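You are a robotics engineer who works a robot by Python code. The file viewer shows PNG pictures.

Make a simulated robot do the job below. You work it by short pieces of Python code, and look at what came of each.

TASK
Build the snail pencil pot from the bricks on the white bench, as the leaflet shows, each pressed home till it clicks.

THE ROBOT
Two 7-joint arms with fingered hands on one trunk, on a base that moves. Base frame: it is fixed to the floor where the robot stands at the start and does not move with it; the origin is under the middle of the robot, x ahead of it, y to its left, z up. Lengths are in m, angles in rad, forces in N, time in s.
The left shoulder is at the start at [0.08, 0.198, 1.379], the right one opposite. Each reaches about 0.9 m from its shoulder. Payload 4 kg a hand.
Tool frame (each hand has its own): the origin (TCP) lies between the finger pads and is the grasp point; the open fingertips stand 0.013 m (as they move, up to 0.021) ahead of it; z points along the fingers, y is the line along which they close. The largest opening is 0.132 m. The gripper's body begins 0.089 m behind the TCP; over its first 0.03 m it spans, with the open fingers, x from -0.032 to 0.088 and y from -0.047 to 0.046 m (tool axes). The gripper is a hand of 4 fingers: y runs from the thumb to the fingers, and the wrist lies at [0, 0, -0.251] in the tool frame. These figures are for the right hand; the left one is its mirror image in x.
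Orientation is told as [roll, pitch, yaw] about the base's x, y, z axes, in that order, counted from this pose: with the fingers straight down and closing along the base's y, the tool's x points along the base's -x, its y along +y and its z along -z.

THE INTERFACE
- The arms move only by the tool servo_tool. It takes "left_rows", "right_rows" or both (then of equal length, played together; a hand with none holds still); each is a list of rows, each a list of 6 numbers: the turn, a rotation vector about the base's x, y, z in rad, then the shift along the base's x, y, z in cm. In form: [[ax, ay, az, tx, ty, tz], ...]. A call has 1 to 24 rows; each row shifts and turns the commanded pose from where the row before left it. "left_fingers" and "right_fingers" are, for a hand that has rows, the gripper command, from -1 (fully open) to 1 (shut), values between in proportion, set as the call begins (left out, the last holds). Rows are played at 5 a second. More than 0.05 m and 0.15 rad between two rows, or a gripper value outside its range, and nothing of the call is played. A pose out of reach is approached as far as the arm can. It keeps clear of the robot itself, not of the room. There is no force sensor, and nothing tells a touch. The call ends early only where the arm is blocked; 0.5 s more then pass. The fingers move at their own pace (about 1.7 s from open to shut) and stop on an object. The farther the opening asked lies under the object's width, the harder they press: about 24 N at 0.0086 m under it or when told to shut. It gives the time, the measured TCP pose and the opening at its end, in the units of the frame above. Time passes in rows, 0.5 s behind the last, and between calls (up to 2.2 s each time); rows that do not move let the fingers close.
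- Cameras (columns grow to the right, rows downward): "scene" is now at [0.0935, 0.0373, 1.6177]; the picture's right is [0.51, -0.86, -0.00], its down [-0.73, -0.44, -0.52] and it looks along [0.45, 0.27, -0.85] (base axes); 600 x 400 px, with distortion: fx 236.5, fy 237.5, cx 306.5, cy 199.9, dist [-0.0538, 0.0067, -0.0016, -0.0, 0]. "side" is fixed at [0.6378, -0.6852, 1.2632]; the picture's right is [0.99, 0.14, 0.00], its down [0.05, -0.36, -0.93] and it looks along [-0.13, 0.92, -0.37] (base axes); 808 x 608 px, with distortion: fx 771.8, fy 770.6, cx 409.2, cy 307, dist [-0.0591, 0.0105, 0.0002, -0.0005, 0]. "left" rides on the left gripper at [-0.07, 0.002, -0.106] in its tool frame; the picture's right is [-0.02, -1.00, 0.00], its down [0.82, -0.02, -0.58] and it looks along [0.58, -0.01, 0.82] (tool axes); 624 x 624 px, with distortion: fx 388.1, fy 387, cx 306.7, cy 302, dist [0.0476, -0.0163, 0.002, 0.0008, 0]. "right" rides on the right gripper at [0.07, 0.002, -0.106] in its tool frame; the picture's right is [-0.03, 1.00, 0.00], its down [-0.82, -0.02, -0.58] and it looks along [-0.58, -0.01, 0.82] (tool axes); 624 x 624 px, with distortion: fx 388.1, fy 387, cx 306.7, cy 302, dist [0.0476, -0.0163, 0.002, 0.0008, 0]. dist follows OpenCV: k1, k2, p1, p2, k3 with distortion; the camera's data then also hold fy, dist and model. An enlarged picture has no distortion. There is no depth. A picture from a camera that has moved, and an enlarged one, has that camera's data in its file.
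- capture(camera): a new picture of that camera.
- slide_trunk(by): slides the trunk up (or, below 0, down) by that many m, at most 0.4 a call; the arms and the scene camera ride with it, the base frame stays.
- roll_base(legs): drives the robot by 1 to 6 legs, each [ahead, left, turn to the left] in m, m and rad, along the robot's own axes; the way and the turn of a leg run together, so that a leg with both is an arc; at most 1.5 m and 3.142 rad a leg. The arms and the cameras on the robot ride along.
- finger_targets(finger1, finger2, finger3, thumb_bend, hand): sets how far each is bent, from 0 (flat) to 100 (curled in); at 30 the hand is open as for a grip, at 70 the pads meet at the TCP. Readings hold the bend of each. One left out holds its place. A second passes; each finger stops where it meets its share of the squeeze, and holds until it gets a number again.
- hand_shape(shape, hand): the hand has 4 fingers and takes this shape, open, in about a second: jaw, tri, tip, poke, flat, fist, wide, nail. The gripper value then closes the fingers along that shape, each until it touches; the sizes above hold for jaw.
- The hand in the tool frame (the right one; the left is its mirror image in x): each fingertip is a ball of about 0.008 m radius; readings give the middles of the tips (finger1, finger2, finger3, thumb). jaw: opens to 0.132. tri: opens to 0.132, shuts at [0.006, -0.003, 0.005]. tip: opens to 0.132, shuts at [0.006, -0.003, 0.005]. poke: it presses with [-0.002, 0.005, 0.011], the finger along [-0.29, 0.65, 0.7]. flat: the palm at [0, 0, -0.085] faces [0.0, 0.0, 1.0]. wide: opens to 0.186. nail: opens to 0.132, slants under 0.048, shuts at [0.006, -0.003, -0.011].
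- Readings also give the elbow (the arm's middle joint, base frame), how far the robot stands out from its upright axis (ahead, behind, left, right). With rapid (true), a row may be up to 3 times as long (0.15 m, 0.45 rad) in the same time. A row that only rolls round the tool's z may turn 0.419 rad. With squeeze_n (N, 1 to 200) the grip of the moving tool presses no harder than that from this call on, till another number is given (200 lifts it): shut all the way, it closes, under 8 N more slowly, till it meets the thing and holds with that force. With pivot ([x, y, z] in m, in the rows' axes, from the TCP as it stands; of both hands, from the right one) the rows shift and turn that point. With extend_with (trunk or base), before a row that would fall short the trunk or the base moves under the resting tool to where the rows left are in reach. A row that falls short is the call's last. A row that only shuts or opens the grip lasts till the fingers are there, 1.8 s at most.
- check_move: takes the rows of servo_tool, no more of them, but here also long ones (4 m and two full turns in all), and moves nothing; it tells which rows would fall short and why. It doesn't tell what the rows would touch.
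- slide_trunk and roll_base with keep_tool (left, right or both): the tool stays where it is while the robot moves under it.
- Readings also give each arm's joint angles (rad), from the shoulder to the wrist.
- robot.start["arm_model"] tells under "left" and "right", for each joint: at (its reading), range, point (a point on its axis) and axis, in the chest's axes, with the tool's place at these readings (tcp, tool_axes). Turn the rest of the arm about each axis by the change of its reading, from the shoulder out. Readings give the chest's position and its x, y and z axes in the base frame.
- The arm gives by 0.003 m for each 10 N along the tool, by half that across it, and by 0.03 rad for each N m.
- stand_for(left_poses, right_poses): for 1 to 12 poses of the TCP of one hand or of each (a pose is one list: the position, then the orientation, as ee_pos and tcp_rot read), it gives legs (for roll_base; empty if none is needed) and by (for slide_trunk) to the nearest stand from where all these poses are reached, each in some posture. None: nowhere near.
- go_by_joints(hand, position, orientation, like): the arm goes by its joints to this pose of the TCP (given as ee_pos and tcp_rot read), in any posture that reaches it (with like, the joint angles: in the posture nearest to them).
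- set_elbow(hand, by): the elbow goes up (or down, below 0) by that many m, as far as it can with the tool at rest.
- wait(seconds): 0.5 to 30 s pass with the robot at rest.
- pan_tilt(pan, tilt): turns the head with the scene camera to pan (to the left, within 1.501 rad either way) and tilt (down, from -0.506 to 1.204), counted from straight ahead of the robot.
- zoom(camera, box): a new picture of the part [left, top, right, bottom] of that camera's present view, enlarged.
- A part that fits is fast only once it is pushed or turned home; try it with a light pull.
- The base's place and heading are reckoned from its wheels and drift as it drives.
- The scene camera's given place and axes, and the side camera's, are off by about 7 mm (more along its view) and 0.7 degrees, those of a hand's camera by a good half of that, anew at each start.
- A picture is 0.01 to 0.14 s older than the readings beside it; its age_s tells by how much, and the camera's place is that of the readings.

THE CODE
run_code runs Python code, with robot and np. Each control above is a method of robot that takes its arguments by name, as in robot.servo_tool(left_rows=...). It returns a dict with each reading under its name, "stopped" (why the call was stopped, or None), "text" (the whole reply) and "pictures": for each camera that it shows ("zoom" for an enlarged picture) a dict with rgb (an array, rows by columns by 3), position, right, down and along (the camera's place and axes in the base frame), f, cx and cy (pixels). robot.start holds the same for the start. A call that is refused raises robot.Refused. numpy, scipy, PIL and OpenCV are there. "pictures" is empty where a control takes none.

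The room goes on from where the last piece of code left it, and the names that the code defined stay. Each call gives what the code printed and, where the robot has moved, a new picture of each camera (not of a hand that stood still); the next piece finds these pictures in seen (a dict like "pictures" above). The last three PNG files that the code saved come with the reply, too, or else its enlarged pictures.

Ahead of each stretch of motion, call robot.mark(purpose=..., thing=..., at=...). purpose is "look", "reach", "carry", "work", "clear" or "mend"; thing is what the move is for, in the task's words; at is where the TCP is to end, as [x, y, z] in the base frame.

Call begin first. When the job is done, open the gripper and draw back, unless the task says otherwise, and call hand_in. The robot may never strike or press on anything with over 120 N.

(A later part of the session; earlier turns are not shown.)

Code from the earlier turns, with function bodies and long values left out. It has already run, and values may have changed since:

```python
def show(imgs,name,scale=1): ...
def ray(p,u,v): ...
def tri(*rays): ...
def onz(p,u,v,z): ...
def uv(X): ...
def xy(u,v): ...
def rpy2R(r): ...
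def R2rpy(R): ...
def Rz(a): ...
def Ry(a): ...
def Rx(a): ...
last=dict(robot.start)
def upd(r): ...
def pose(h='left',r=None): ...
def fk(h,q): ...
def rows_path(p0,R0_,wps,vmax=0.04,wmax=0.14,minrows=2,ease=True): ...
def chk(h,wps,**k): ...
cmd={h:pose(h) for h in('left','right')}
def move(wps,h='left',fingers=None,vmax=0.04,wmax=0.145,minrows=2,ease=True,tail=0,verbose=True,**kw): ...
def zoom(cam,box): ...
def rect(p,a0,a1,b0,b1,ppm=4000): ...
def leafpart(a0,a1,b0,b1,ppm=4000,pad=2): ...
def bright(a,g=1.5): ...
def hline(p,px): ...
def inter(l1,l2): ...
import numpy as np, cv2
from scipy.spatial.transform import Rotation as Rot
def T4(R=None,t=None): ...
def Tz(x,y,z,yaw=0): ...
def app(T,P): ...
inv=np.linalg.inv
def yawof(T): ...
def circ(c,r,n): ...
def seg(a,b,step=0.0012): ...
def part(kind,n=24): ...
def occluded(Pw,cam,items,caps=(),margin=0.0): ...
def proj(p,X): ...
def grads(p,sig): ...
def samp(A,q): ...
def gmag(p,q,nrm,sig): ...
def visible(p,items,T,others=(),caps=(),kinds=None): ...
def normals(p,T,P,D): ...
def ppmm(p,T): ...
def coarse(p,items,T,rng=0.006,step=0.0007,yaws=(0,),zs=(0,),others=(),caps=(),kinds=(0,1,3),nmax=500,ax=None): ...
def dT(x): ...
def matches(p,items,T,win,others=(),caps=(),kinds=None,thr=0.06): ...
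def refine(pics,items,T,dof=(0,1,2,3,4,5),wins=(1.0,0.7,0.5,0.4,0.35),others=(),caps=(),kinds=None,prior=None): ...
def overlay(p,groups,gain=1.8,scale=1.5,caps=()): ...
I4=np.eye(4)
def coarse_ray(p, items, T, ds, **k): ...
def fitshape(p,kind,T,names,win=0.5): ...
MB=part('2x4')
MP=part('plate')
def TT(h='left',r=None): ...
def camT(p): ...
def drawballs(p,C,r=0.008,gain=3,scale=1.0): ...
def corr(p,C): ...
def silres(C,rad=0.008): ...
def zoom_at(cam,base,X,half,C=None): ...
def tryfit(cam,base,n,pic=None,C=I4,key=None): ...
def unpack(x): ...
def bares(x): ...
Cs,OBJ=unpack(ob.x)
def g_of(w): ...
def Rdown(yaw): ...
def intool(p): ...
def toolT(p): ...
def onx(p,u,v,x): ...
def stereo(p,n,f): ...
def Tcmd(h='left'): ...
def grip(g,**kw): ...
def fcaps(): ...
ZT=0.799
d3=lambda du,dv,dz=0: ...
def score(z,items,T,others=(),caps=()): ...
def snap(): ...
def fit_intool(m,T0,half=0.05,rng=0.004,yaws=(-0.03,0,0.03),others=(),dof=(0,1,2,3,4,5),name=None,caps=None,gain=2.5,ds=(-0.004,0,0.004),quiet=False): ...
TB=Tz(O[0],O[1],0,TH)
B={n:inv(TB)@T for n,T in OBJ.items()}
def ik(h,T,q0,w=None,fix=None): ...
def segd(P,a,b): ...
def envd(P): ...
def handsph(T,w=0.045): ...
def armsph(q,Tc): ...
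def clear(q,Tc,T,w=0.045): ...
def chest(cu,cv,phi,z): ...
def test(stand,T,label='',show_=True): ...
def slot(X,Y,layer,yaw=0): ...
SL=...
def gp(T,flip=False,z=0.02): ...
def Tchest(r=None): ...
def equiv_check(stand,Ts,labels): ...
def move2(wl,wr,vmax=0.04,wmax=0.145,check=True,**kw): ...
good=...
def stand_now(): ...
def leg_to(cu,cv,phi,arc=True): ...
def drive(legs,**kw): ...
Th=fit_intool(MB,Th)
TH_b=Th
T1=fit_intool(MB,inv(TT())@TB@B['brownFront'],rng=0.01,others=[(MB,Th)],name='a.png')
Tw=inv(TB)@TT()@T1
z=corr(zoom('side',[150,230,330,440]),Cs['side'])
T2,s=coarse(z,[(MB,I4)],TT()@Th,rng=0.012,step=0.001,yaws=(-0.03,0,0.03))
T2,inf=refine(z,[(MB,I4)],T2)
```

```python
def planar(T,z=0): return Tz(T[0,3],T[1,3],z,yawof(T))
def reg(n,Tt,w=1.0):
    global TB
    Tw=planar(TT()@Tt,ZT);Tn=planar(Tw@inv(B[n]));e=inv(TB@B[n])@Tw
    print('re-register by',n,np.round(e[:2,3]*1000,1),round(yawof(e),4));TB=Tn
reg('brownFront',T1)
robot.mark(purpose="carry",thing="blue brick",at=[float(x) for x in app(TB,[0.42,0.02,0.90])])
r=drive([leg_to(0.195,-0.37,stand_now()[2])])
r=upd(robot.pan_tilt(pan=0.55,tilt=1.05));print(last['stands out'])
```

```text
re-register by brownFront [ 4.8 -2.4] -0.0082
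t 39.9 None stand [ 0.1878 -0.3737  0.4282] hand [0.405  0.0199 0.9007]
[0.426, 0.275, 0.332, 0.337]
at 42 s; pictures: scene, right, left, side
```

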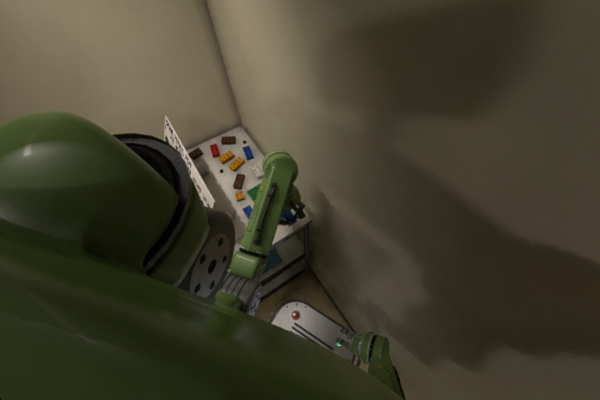

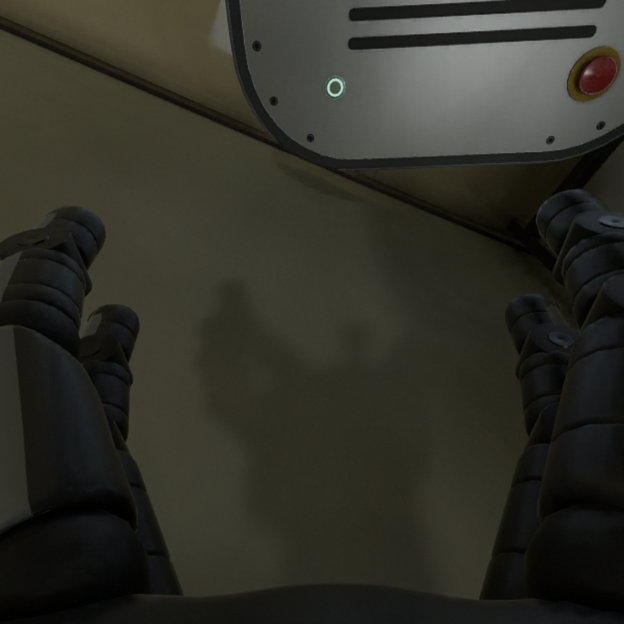

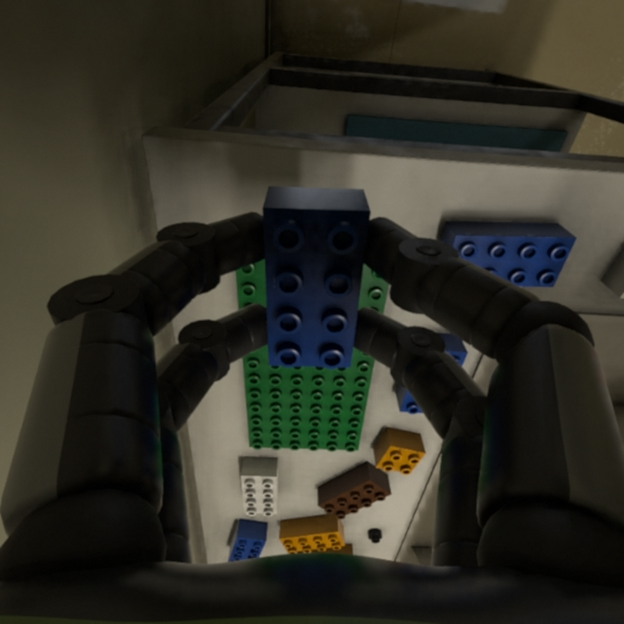

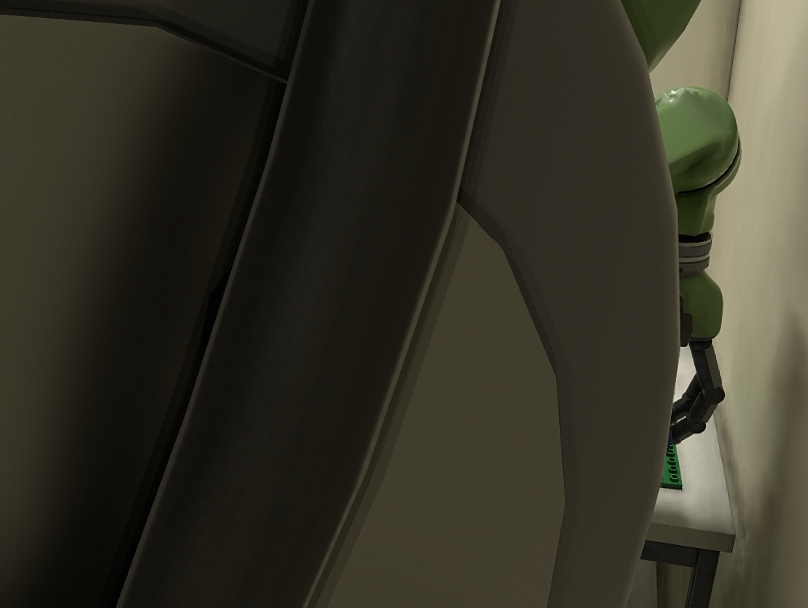

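```python
BUILD=[(MP,I4)];PLACED={}
def group_pics(items,T,others,caps,maxbox=230):
    base=intool(seen['left']);P,D,K=visible(base,items,T,others,caps,(0,3))
    q=proj(base,app(T,P));q=q[q[:,1]<545];lo=np.maximum(q.min(0)-12,0);hi=np.minimum(q.max(0)+12,[624,552])
    nx,ny=np.ceil((hi-lo)/maxbox).astype(int);out=[]
    for i in range(nx):
        for j in range(ny):
            a=lo+(hi-lo)*[i/nx,j/ny];b=lo+(hi-lo)*[(i+1)/nx,(j+1)/ny]
            k=((q>a)&(q<b)).all(1)
            if k.sum()>40:
                a2=np.maximum(q[k].min(0)-10,a-5);b2=np.minimum(q[k].max(0)+10,b+5)
                out.append((k.sum(),intool(zoom('left',[*np.maximum(a2,0),*np.minimum(b2,624)]))))
    out.sort(key=lambda t:-t[0]);return [o_[1] for o_ in out]
PALM=[(np.array([x,y,-0.108]),0.022) for x in(-0.016,) for y in np.linspace(-0.03,0.03,7)]
def fit_build(T0,held=None,rng=0.004,yaws=(-0.015,0,0.015),name=None,items=None,extra=(),gain=2.2,dof=(0,1,2,3,4,5)):
    items=items or BUILD
    others=([held] if held else [])+list(extra);caps=fcaps()+PALM
    base=intool(seen['left'])
    best=None
    for dz in(-0.0015,0,0.0015):
        T1,sc=coarse(base,items,T0@Tz(0,0,dz),rng=rng,step=0.0006,yaws=yaws,others=others,caps=caps,nmax=500)
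        T1,inf=refine(base,items,T1,others=others,caps=caps,dof=(0,1,2,5),wins=(1.0,0.8))
        v=score(base,items,T1,others,caps)
        if best is None or v>best[0]:best=(v,T1,sc)
    v,T1,sc=best
    pics=group_pics(items,T1,others,caps)
    T1,inf=refine(pics,items,T1,others=others,caps=caps,wins=(0.9,0.7,0.5,0.4),dof=dof)
    print('build fit: moved mm',np.round((inv(T0)@T1)[:3,3]*1000,2),'rot',np.round(Rot.from_matrix((inv(T0)@T1)[:3,:3]).as_rotvec(),4),sc,len(pics),inf['n'],inf['tot'],inf['med'])
    if name:show(overlay(base,[(items,T1)]+([([(held[0],I4)],held[1])] if held else []),gain=gain,scale=2,caps=caps),name)
    return T1
Th=fit_intool(MB,TH_b)
Tpl=fit_build(inv(TT())@TB@B['plate'],held=(MB,Th),rng=0.007,yaws=np.arange(-0.04,0.041,0.01),name='a.png')
print((TT()@Tpl)[2],(toolT(seen['left'])@Tpl)[2])
reg('plate',Tpl);print(stand_now())
base=intool(seen['left'])
for px in[(143,135),(178,400),(204,555)]:print(app(inv(TB)@TT(),onz(base,*px,Tpl[2,3])))
```

```text
fit mm [ 0.55  0.19 17.19] rot [ 0.0015  0.0049 -0.0046] 0.812 2.18 510 584 0.058
build fit: moved mm [ 2.01 -5.13 -1.1 ] rot [ 0.0026 -0.0061 -0.0014] 2.41 1 2241 2420 0.075
[0.0061 0.0026 1.     0.7979] [0.0043 0.0008 1.     0.7984]
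re-register by plate [ 2.  -5.1] -0.0014
[ 0.1935 -0.3718  0.4295]
[ 0.4983 -0.001   0.7982]
[0.5035 0.2031 0.7976]
[0.5013 0.4797 0.7967]
at 42 s; pictures: a.png
```

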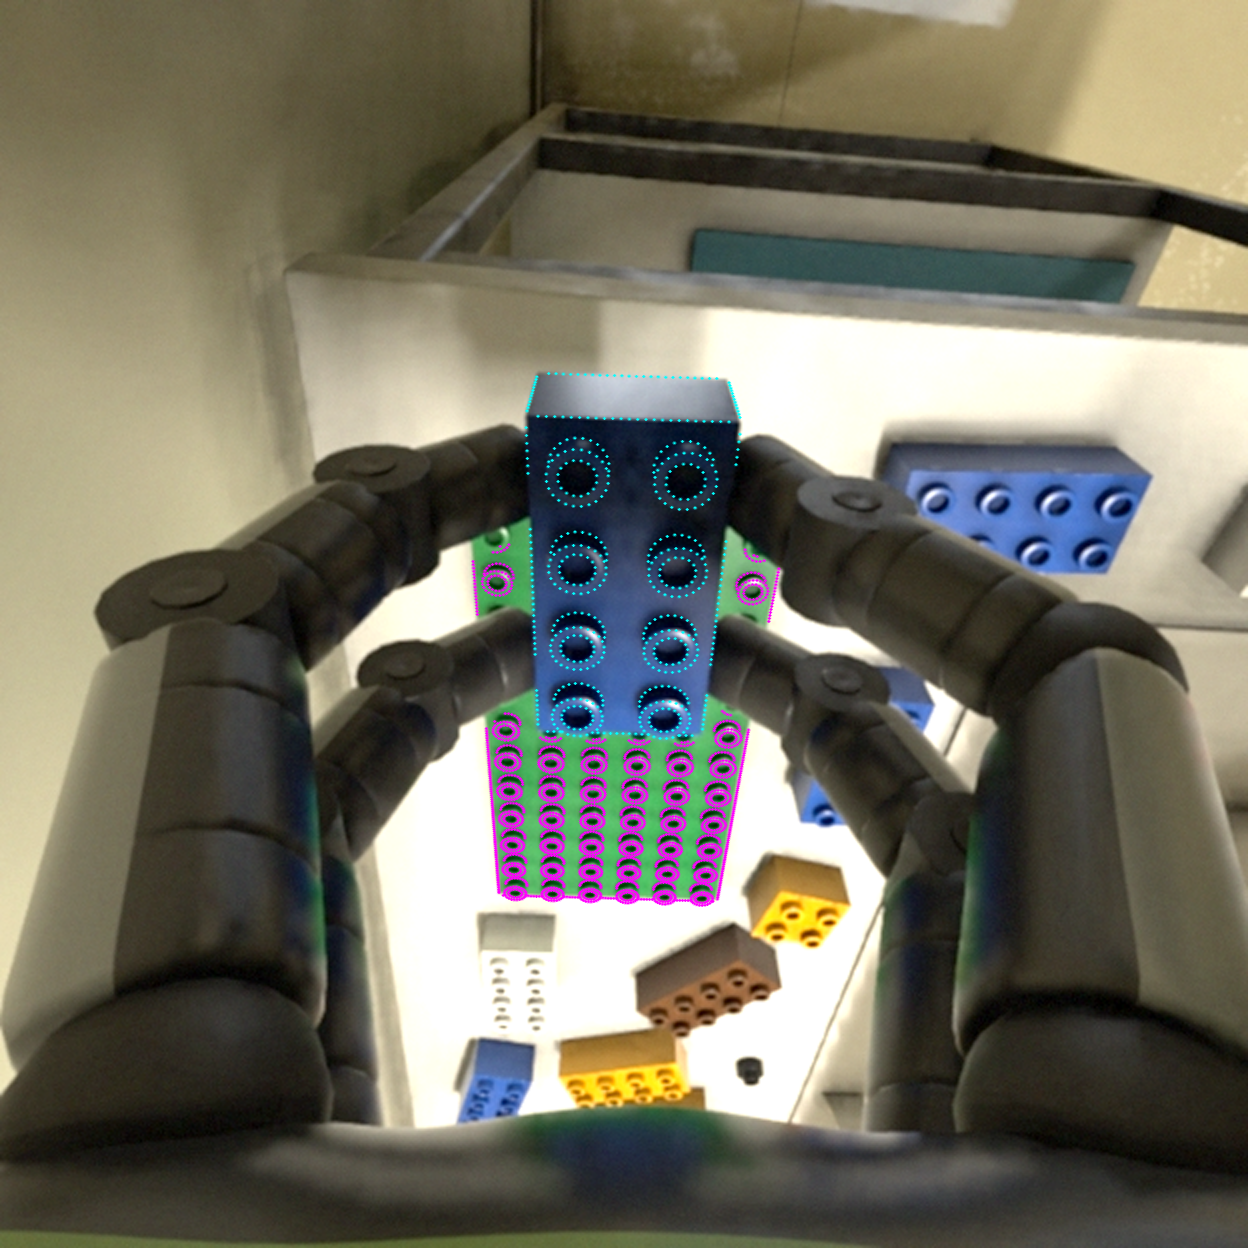

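```python
def goal_tool(Tpl,sl,Th,h,sym=2):
    """tool displacement (in the present tool frame) that puts the held part h above its slot"""
    best=None
    for k in range(sym):
        D=Tpl@sl@Tz(0,0,h,2*np.pi*k/sym)@inv(Th);a=np.linalg.norm(Rot.from_matrix(D[:3,:3]).as_rotvec())
        if best is None or a<best[0]:best=(a,D,k)
    return best[1]
def relerr(Tpl,sl,Th,sym=2):
    best=None
    for k in range(sym):
        E=inv(Tpl@sl)@Th@Tz(0,0,0,2*np.pi*k/sym);rv=Rot.from_matrix(E[:3,:3]).as_rotvec()
        if best is None or np.linalg.norm(rv)<best[0]:best=(np.linalg.norm(rv),E,rv)
    print('held vs slot: mm',np.round(best[1][:3,3]*1000,2),'rot',np.round(best[2],4));return best[1]
def wp(T): return (T[:3,3].copy(),T[:3,:3].copy())
Tpw=TT()@Tpl
D=goal_tool(Tpl,SL['b'],Th,0.014);Tg=Tcmd()@D
robot.mark(purpose="carry",thing="blue brick",at=[float(x) for x in Tg[:3,3]-[0,0,0.014]])
r=move([(Tg[:3,3]+d3(-0.004,-0.02,0.02),Tg[:3,:3]),wp(Tg)],vmax=0.02)
snap();Th=fit_intool(MB,Th)
Tpl=fit_build(inv(D)@Tpl,held=(MB,Th),name='a.png');E=relerr(Tpl,SL['b'],Th)
print((TT()@Tpl)[:3,3]-Tpw[:3,3],(toolT(seen['left'])@Tpl)[:3,3]-Tpw[:3,3])
```

```text
t 43.8 rows 9 pos [0.8175 0.093  0.8353] err mm [ 1.4  0.5 -0.5] rot err [-0.0027  0.0034  0.0017] open 0.0279 q [0.483, -0.08, 0.564, 1.232, 0.75, -2.14, -0.129]
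fit mm [ 0.3   0.13 16.96] rot [-0.0024 -0.     -0.0034] 0.744 2.17 523 587 0.059
build fit: moved mm [-0.08 -1.64  1.21] rot [ 0.0043  0.0034 -0.0002] 2.35 4 2155 2274 0.066
held vs slot: mm [ 0.26  1.67 12.88] rot [-0.0004 -0.0083 -0.0009]
[0.0008 0.0013 0.0003] [ 0.0002  0.0031 -0.0009]
at 44 s; pictures: scene, left, side, a.png
```

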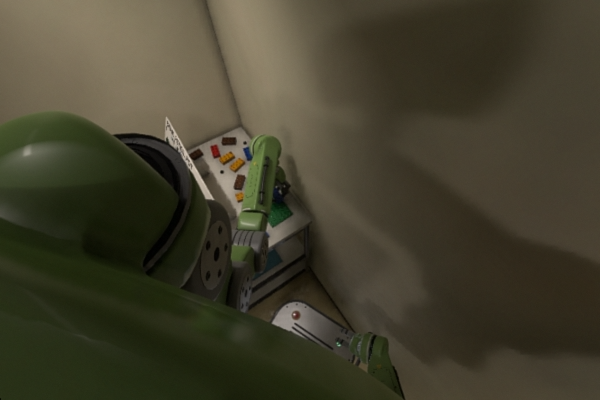

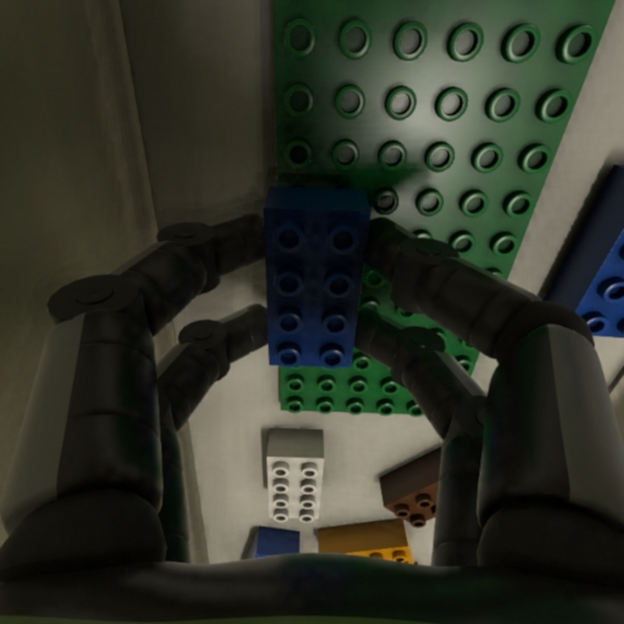

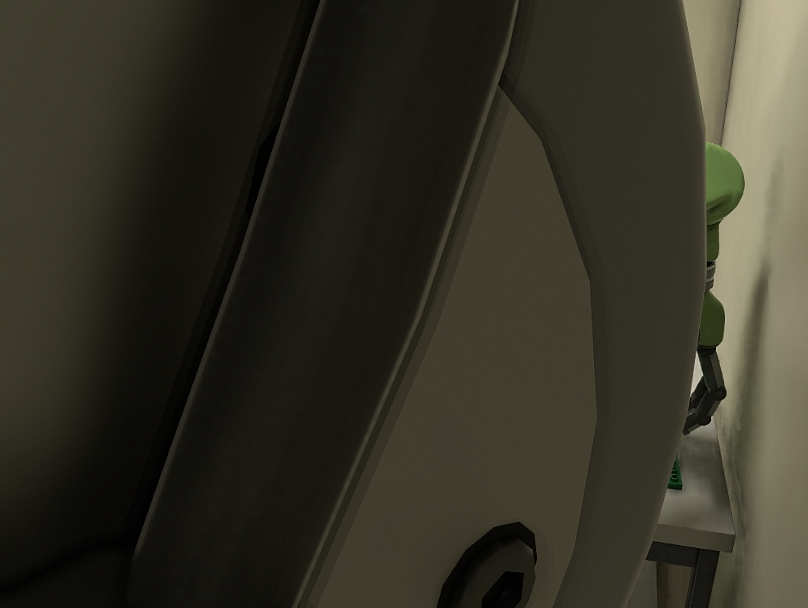

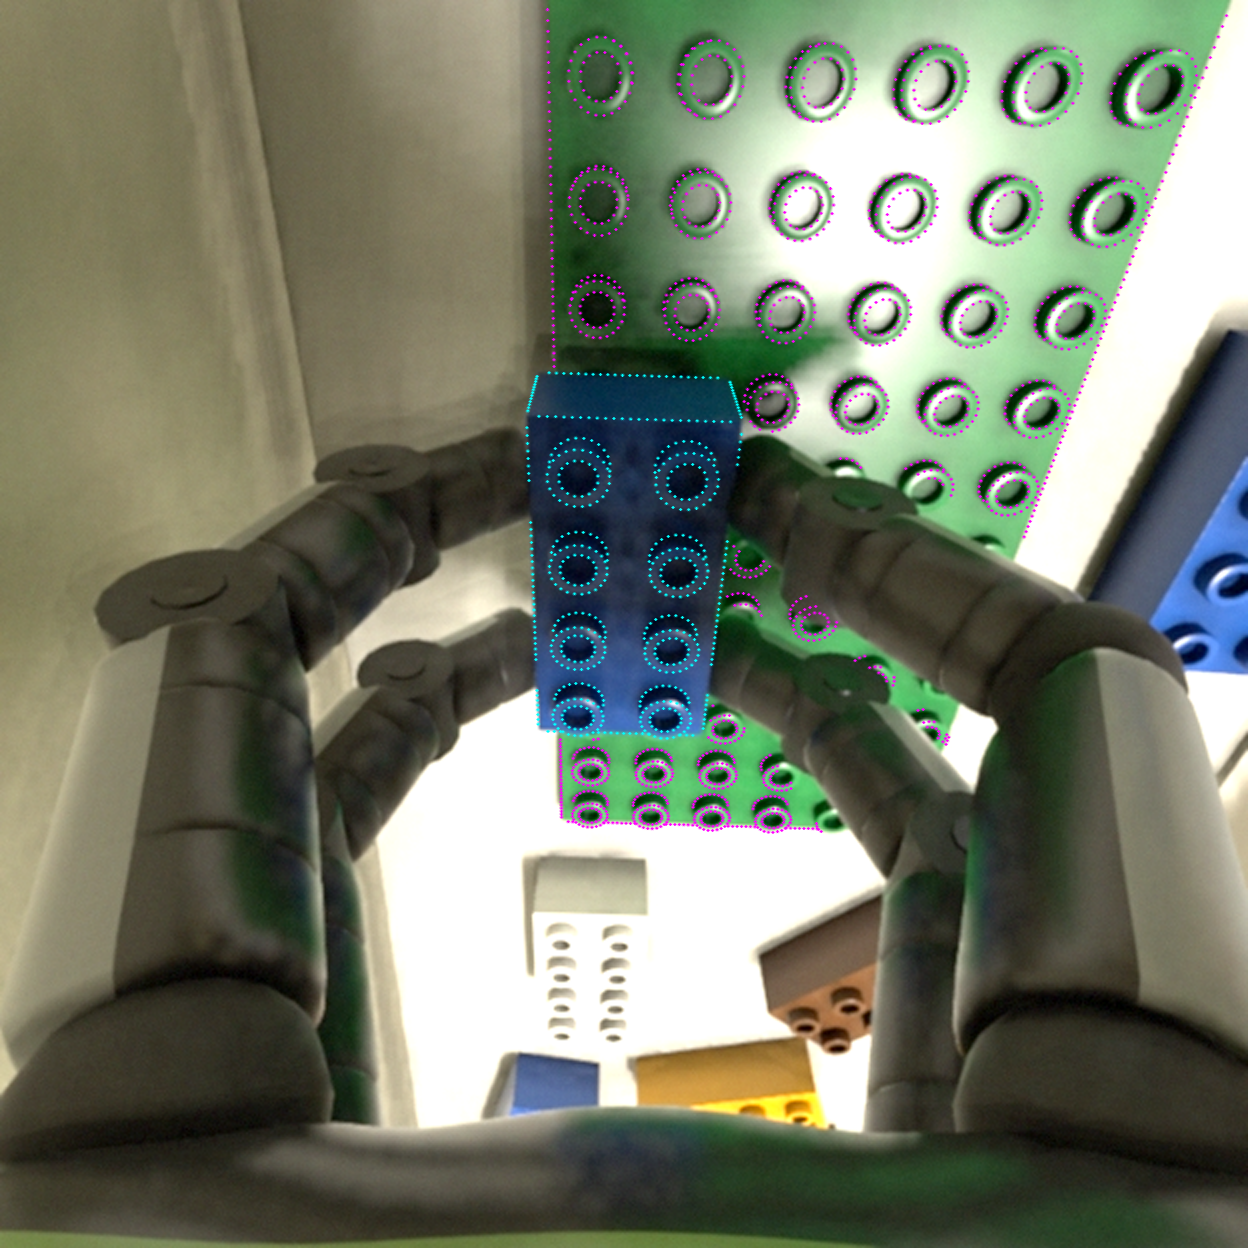

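```python
def step_to(sl,h,sym=2,vmax=0.003,m=None,name=None,rot=1.0,tail=0,measure=True):
    global Tpl,Th,E
    m=m or MB
    D=goal_tool(Tpl,sl,Th,h,sym)
    if rot!=1.0:
        c=app(Th,[0,0,0]);Rr=Rot.from_rotvec(Rot.from_matrix(D[:3,:3]).as_rotvec()*rot).as_matrix();D=T4(Rr,app(D,c)-Rr@c)
    r=move([wp(Tcmd()@D)],vmax=vmax,wmax=0.01,tail=tail)
    Tpl=inv(D)@Tpl
    if measure:look(sl,sym,m,name)
def look(sl,sym=2,m=None,name=None,rng=0.003,ds=(-0.002,0,0.002)):
    global Tpl,Th,E
    m=m or MB
    snap();Th=fit_intool(m,Th,rng=0.002,ds=ds,yaws=(-0.02,0,0.02))
    Tpl=fit_build(Tpl,held=(m,Th),name=name,rng=rng);E=relerr(Tpl,sl,Th,sym)
    print('plate in bench',np.round((inv(TB)@TT()@Tpl)[:3,3],4),'tips',last['left_fingertips'])
step_to(SL['b'],0.0065)
```

```text
t 44.8 rows 4 pos [0.8158 0.0944 0.8294] err mm [1.3 1.6 0. ] rot err [0.0047 0.     0.0017] open 0.0279 q [0.482, -0.084, 0.548, 1.241, 0.721, -2.103, -0.15]
fit mm [ 0.29  0.1  16.92] rot [-0.0009  0.0002 -0.0035] 0.76 1.63 522 587 0.058
build fit: moved mm [ 0.7   0.53 -0.15] rot [-0.0006 -0.0069  0.0002] 1.67 4 2132 2261 0.061
held vs slot: mm [-0.59 -0.57  6.72] rot [-0.0009  0.0071 -0.0001]
plate in bench [0.4023 0.1557 0.7985] tips [[-0.0172, 0.0208, 0.0051], [0.0179, 0.0211, 0.0049], [0.018, -0.0204, 0.0055], [-0.0181, -0.0196, 0.0038]]
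at 45 s; pictures: scene, left, side, 167_zoom.png, 168_zoom.png, 169_zoom.png
```

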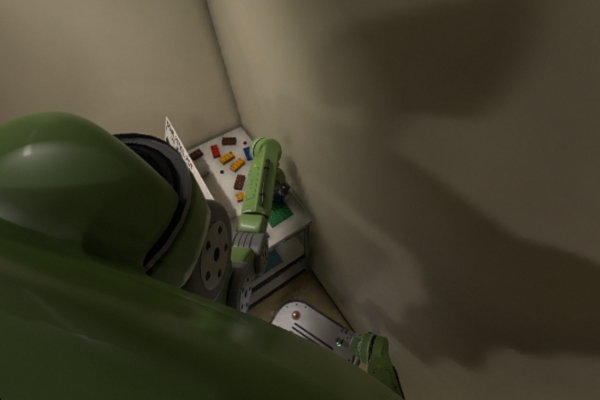

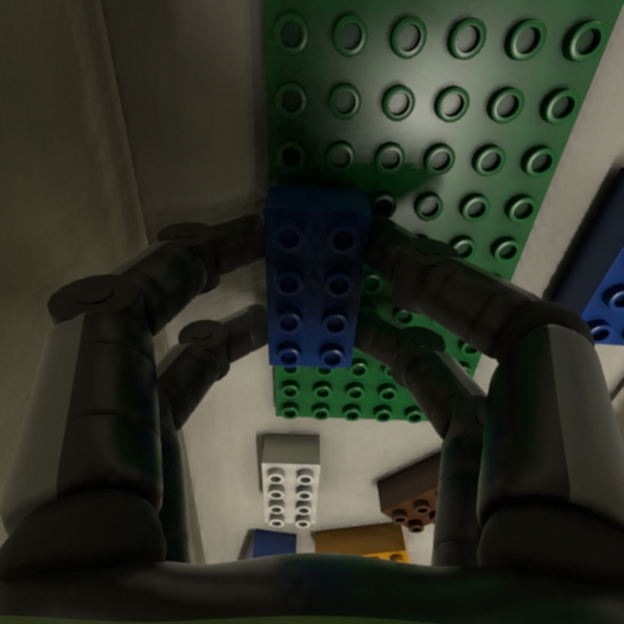

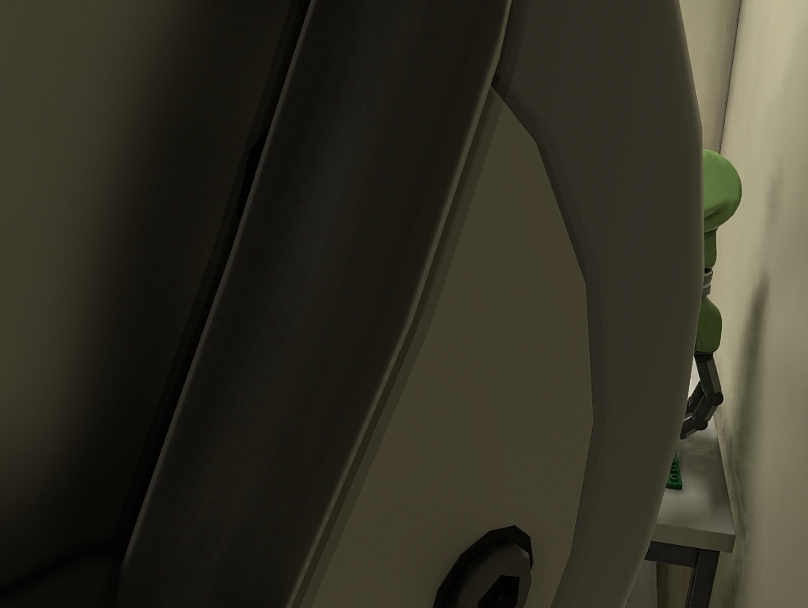

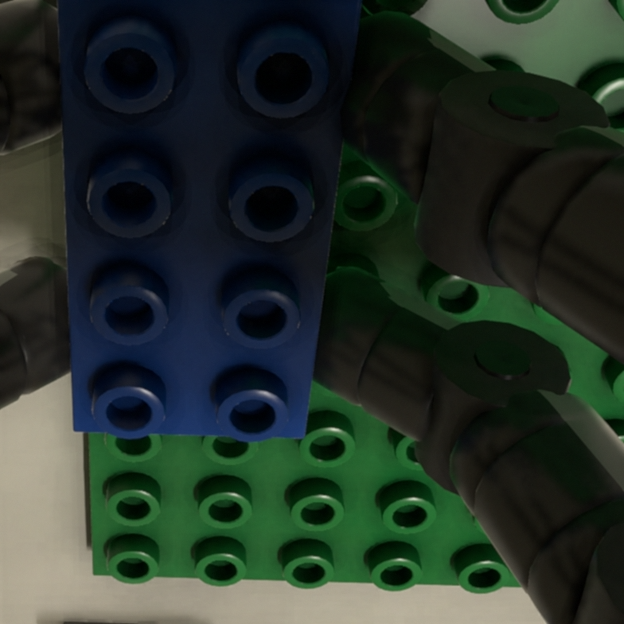

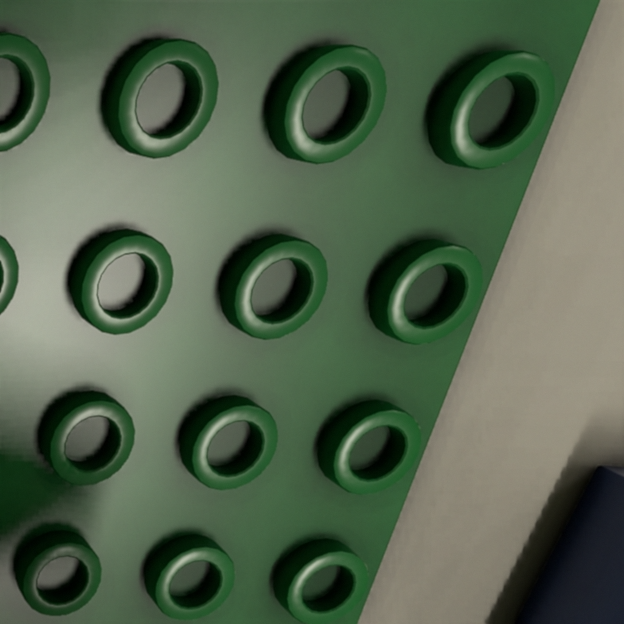

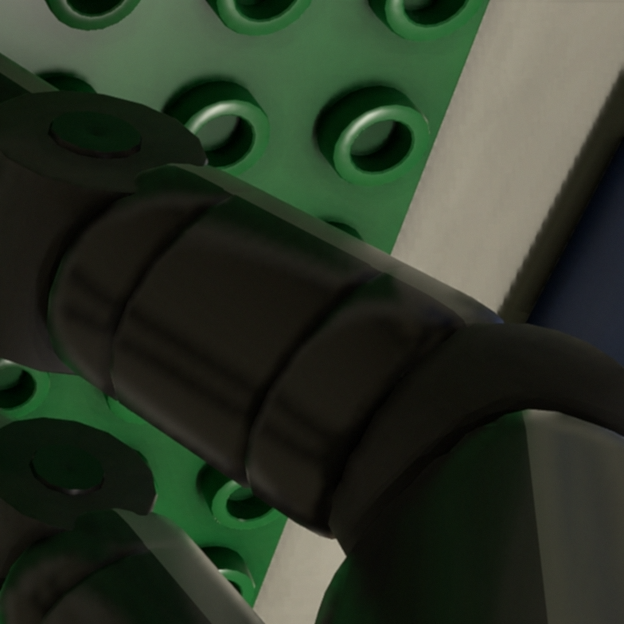

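```python
def peek(box=(225,130,415,400),name='a.png',gain=2.5,scale=1.0):
    z=zoom('left',box);show(np.clip(255*(z['rgb']/255.*gain)**0.8,0,255).astype(np.uint8),name,scale)
def shift_plate(d,vmax=0.002,first=None,tail=0):
    """translate the hand by d (m) given in the plate's axes"""
    global Tpl
    p,R=cmd['left'];A=R@Tpl[:3,:3];A=Rz(np.arctan2(A[1,0],A[0,0]))
    wps=([(p+A@np.array(first),None)] if first is not None else [])+[(p+A@np.array(d),None)]
    r=move(wps,vmax=vmax,tail=tail,ease=False)
    Tpl=Tpl.copy();Tpl[:3,3]-=R.T@A@np.array(d);return r
robot.mark(purpose="work",thing="blue brick",at=[float(x) for x in cmd['left'][0]-[0,0,0.007]])
e=E[:3,3]
shift_plate([-e[0],-e[1],0.002-e[2]],first=[-e[0],-e[1],-0.001],vmax=0.0015)
look(SL['b']);peek()
```

```text
t 45.7 rows 4 pos [0.8157 0.0923 0.8261] err mm [0.7 0.2 1.4] rot err [0.0047 0.     0.0017] open 0.028 q [0.48, -0.084, 0.541, 1.237, 0.712, -2.087, -0.157]
fit mm [ 0.33  0.05 16.88] rot [-0.0004  0.0002 -0.0031] 0.762 1.71 520 583 0.062
build fit: moved mm [-0.06  0.   -1.58] rot [-0.0015 -0.0008 -0.0018] 1.95 4 2154 2266 0.063
held vs slot: mm [-0.07 -0.1   3.66] rot [0.0001 0.0079 0.0012]
plate in bench [0.402  0.1542 0.7983] tips [[-0.0172, 0.0208, 0.0051], [0.0181, 0.0198, 0.004], [0.018, -0.0204, 0.0055], [-0.0181, -0.0196, 0.0038]]
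at 46 s; pictures: scene, left, side, a.png
```

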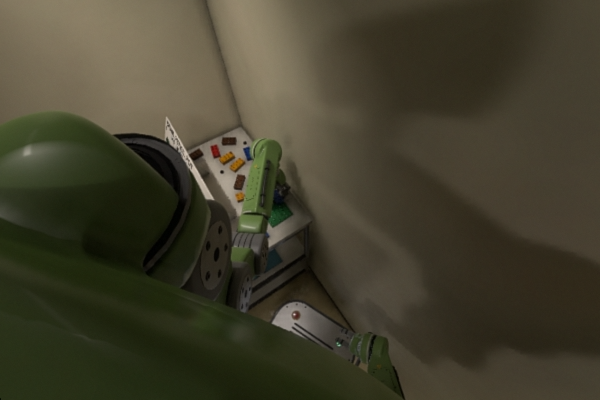

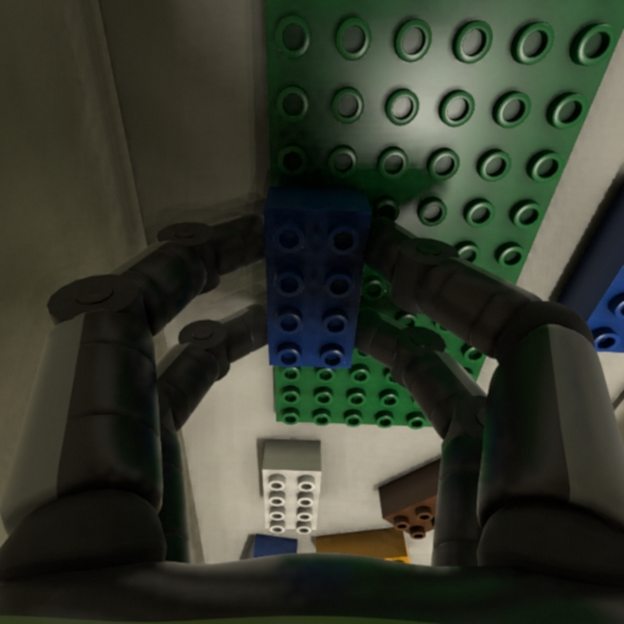

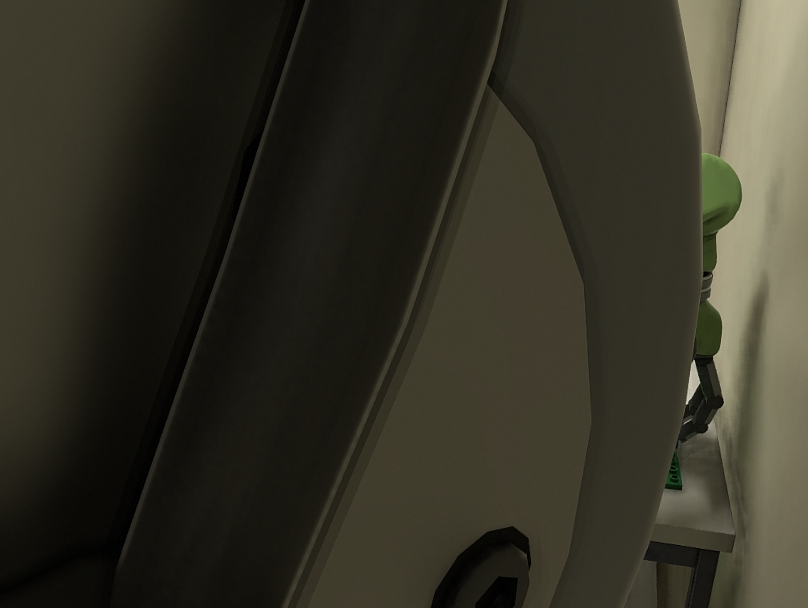

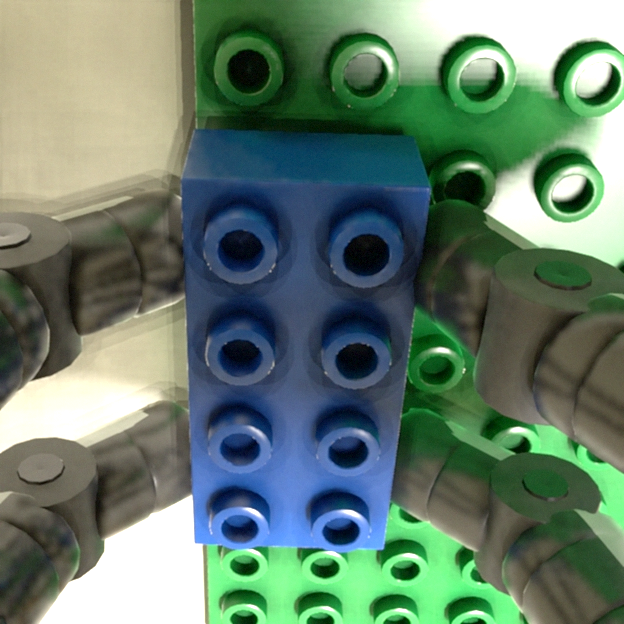

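```python
Tkeep=Tpl.copy()
shift_plate([0,0,-0.007],vmax=0.002)
Tpl=Tkeep@Tz(0,0,0.002)
look(SL['b']);peek()
```

```text
t 46.8 rows 4 pos [0.816  0.0931 0.8248] err mm [1.  1.  7.1] rot err [ 0.0085 -0.0024  0.0007] open 0.0281 q [0.48, -0.077, 0.532, 1.232, 0.703, -2.073, -0.166]
fit mm [ 0.27 -0.03 16.31] rot [-0.0062 -0.0028 -0.0037] 0.753 1.73 509 585 0.062
build fit: moved mm [ 0.19 -0.16 -0.78] rot [-0.0021 -0.0037  0.0009] 1.84 4 2161 2274 0.063
held vs slot: mm [-0.13 -0.04  3.07] rot [0.0081 0.0086 0.0009]
plate in bench [0.402  0.155  0.7982] tips [[-0.0185, 0.0199, 0.0041], [0.0177, 0.02, 0.004], [0.018, -0.0204, 0.0055], [-0.0181, -0.0196, 0.0038]]
at 47 s; pictures: scene, side, a.png
```

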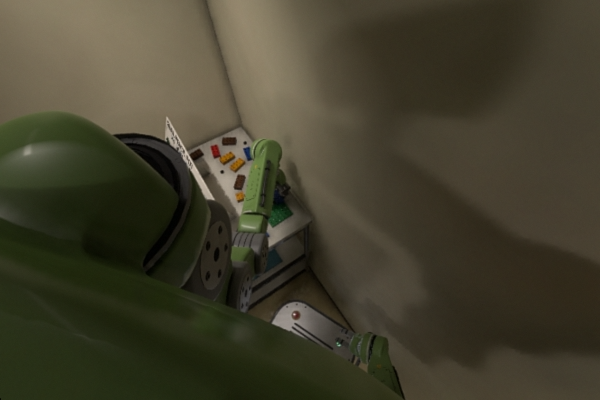

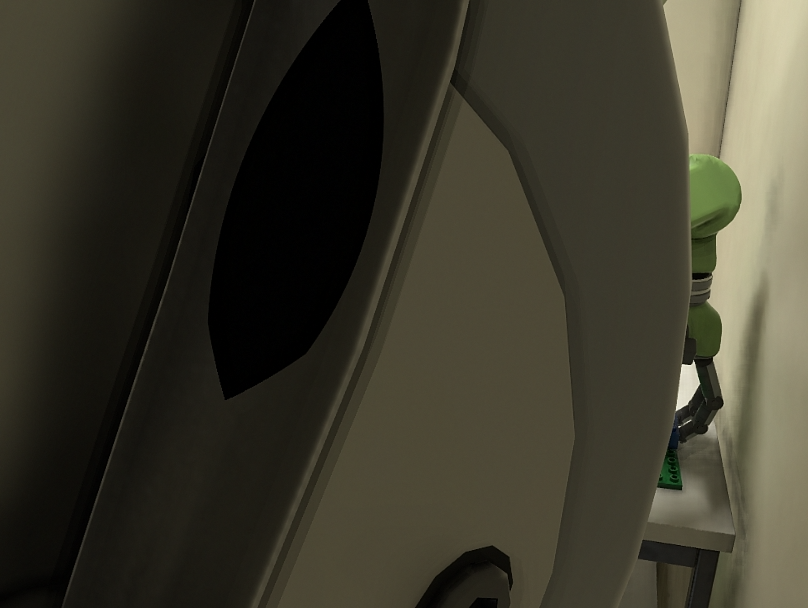

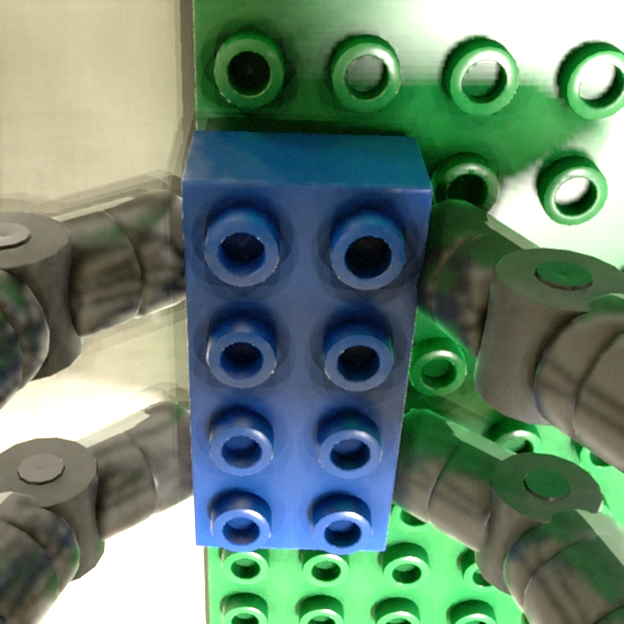

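```python
Tkeep=Tpl.copy()
shift_plate([0,0,-0.006],vmax=0.002)
Tpl=Tkeep@Tz(0,0,0.002)
look(SL['b']);peek();print(last['chest position'],last['chest axes'])
```

```text
t 47.8 rows 4 pos [0.8158 0.0931 0.8233] err mm [ 0.8  1.  11.6] rot err [ 0.0093 -0.0045  0.0007] open 0.0289 q [0.48, -0.07, 0.525, 1.225, 0.696, -2.061, -0.175]
fit mm [ 0.26 -0.04 16.08] rot [-0.0015 -0.0014 -0.0036] 0.752 1.53 514 579 0.061
build fit: moved mm [ 0.1   0.01 -0.52] rot [-0.0006 -0.0027  0.0002] 1.75 4 2166 2293 0.061
held vs slot: mm [-0.18 -0.06  1.85] rot [0.0039 0.0127 0.0006]
plate in bench [0.4019 0.1549 0.7981] tips [[-0.0178, 0.0203, 0.0033], [0.0177, 0.02, 0.004], [0.0179, -0.0199, 0.0039], [-0.0185, -0.0199, 0.0031]]
[0.504, -0.399, 1.3787] [[0.9592, 0.2829, 0.002], [-0.2829, 0.9592, 0.0019], [-0.0013, -0.0024, 1.0]]
at 48 s; pictures: scene, side, a.png
```

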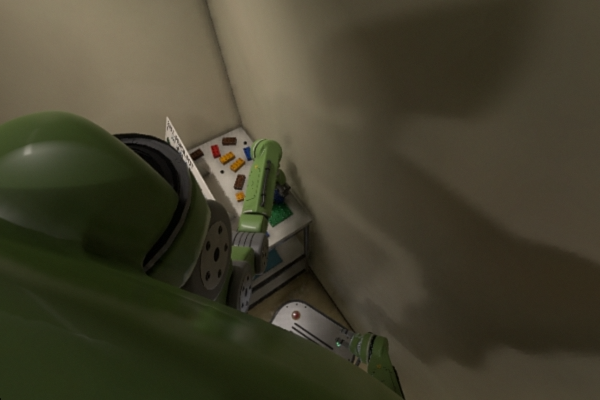

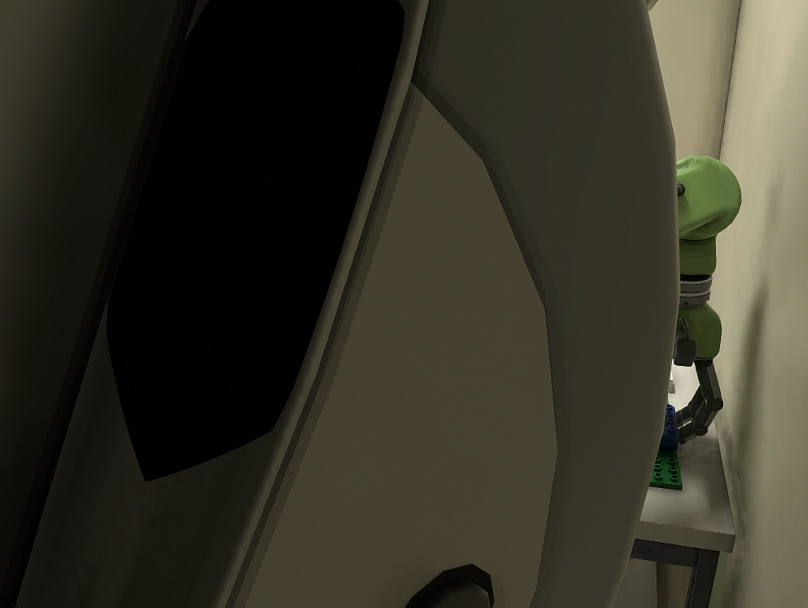

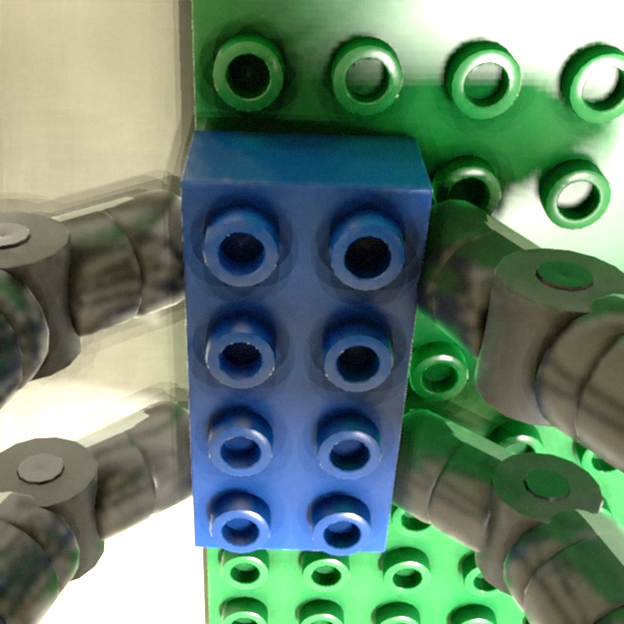

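```python
Tkeep=Tpl.copy()
shift_plate([0,0,-0.005],vmax=0.002)
Tpl=Tkeep@Tz(0,0,0.002)
look(SL['b']);peek()
```

```text
t 48.6 rows 3 pos [0.816  0.0931 0.8228] err mm [ 1.   1.  16.1] rot err [ 0.0089  0.0016 -0.0013] open 0.0299 q [0.478, -0.061, 0.522, 1.216, 0.693, -2.059, -0.175]
fit mm [ 0.07 -0.05 15.82] rot [ 0.0047 -0.0084 -0.0042] 0.778 1.65 514 583 0.061
build fit: moved mm [ 0.16  0.02 -1.54] rot [0.0032 0.0002 0.0006] 1.81 4 2167 2297 0.061
held vs slot: mm [-0.13 -0.07  1.55] rot [-0.0054  0.0056  0.0006]
plate in bench [0.402  0.1548 0.7982] tips [[-0.0178, 0.0204, 0.004], [0.0177, 0.02, 0.004], [0.0179, -0.0199, 0.0039], [-0.0185, -0.0199, 0.0031]]
at 49 s; pictures: scene, side, a.png
```

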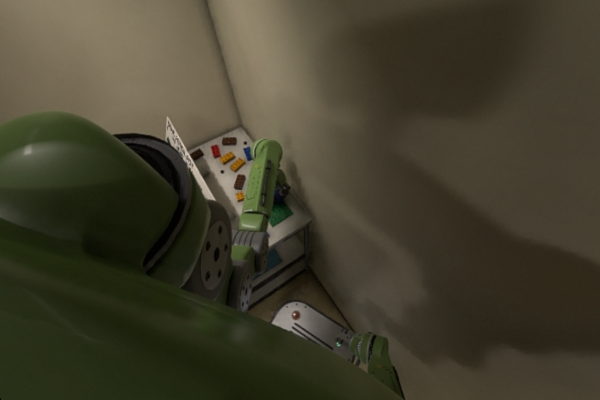

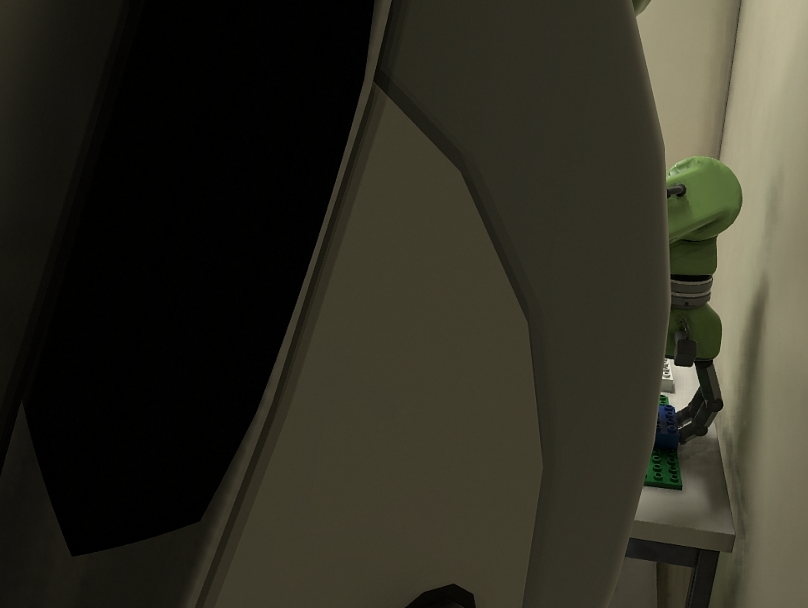

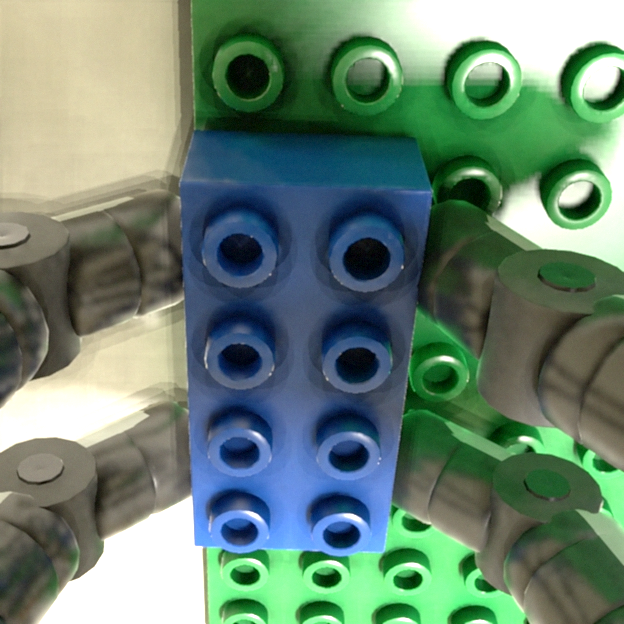

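```python
z=zoom('side',[640,390,720,470]);show(np.clip(255*(z['rgb']/255.*2.5)**0.8,0,255).astype(np.uint8),'a.png',1.3)
zc_=corr(z,Cs['side'])
Tps=Cs and OBJ['plate'].copy();Tps[2,3]=0.79805
T2,s=coarse(zc_,[(MB,I4)],Tps@SL['b']@Tz(0,0,0.001),rng=0.001,step=0.0005);T2,inf=refine(zc_,[(MB,I4)],Tps@SL['b']@Tz(0,0,0.001),dof=(1,2));print((inv(Tps@SL['b'])@T2)[:3,3],inf['n'],inf['med'])
show(overlay(zc_,[([(MP,I4),(MB,SL['b'])],Tps)],gain=2.5,scale=1.3),'b.png')
peek((250,150,420,290),'c.png',gain=3.5,scale=1.5)
```

```text
[0.     0.0004 0.0013] 352 0.072
at 49 s; pictures: a.png, b.png, c.png
```

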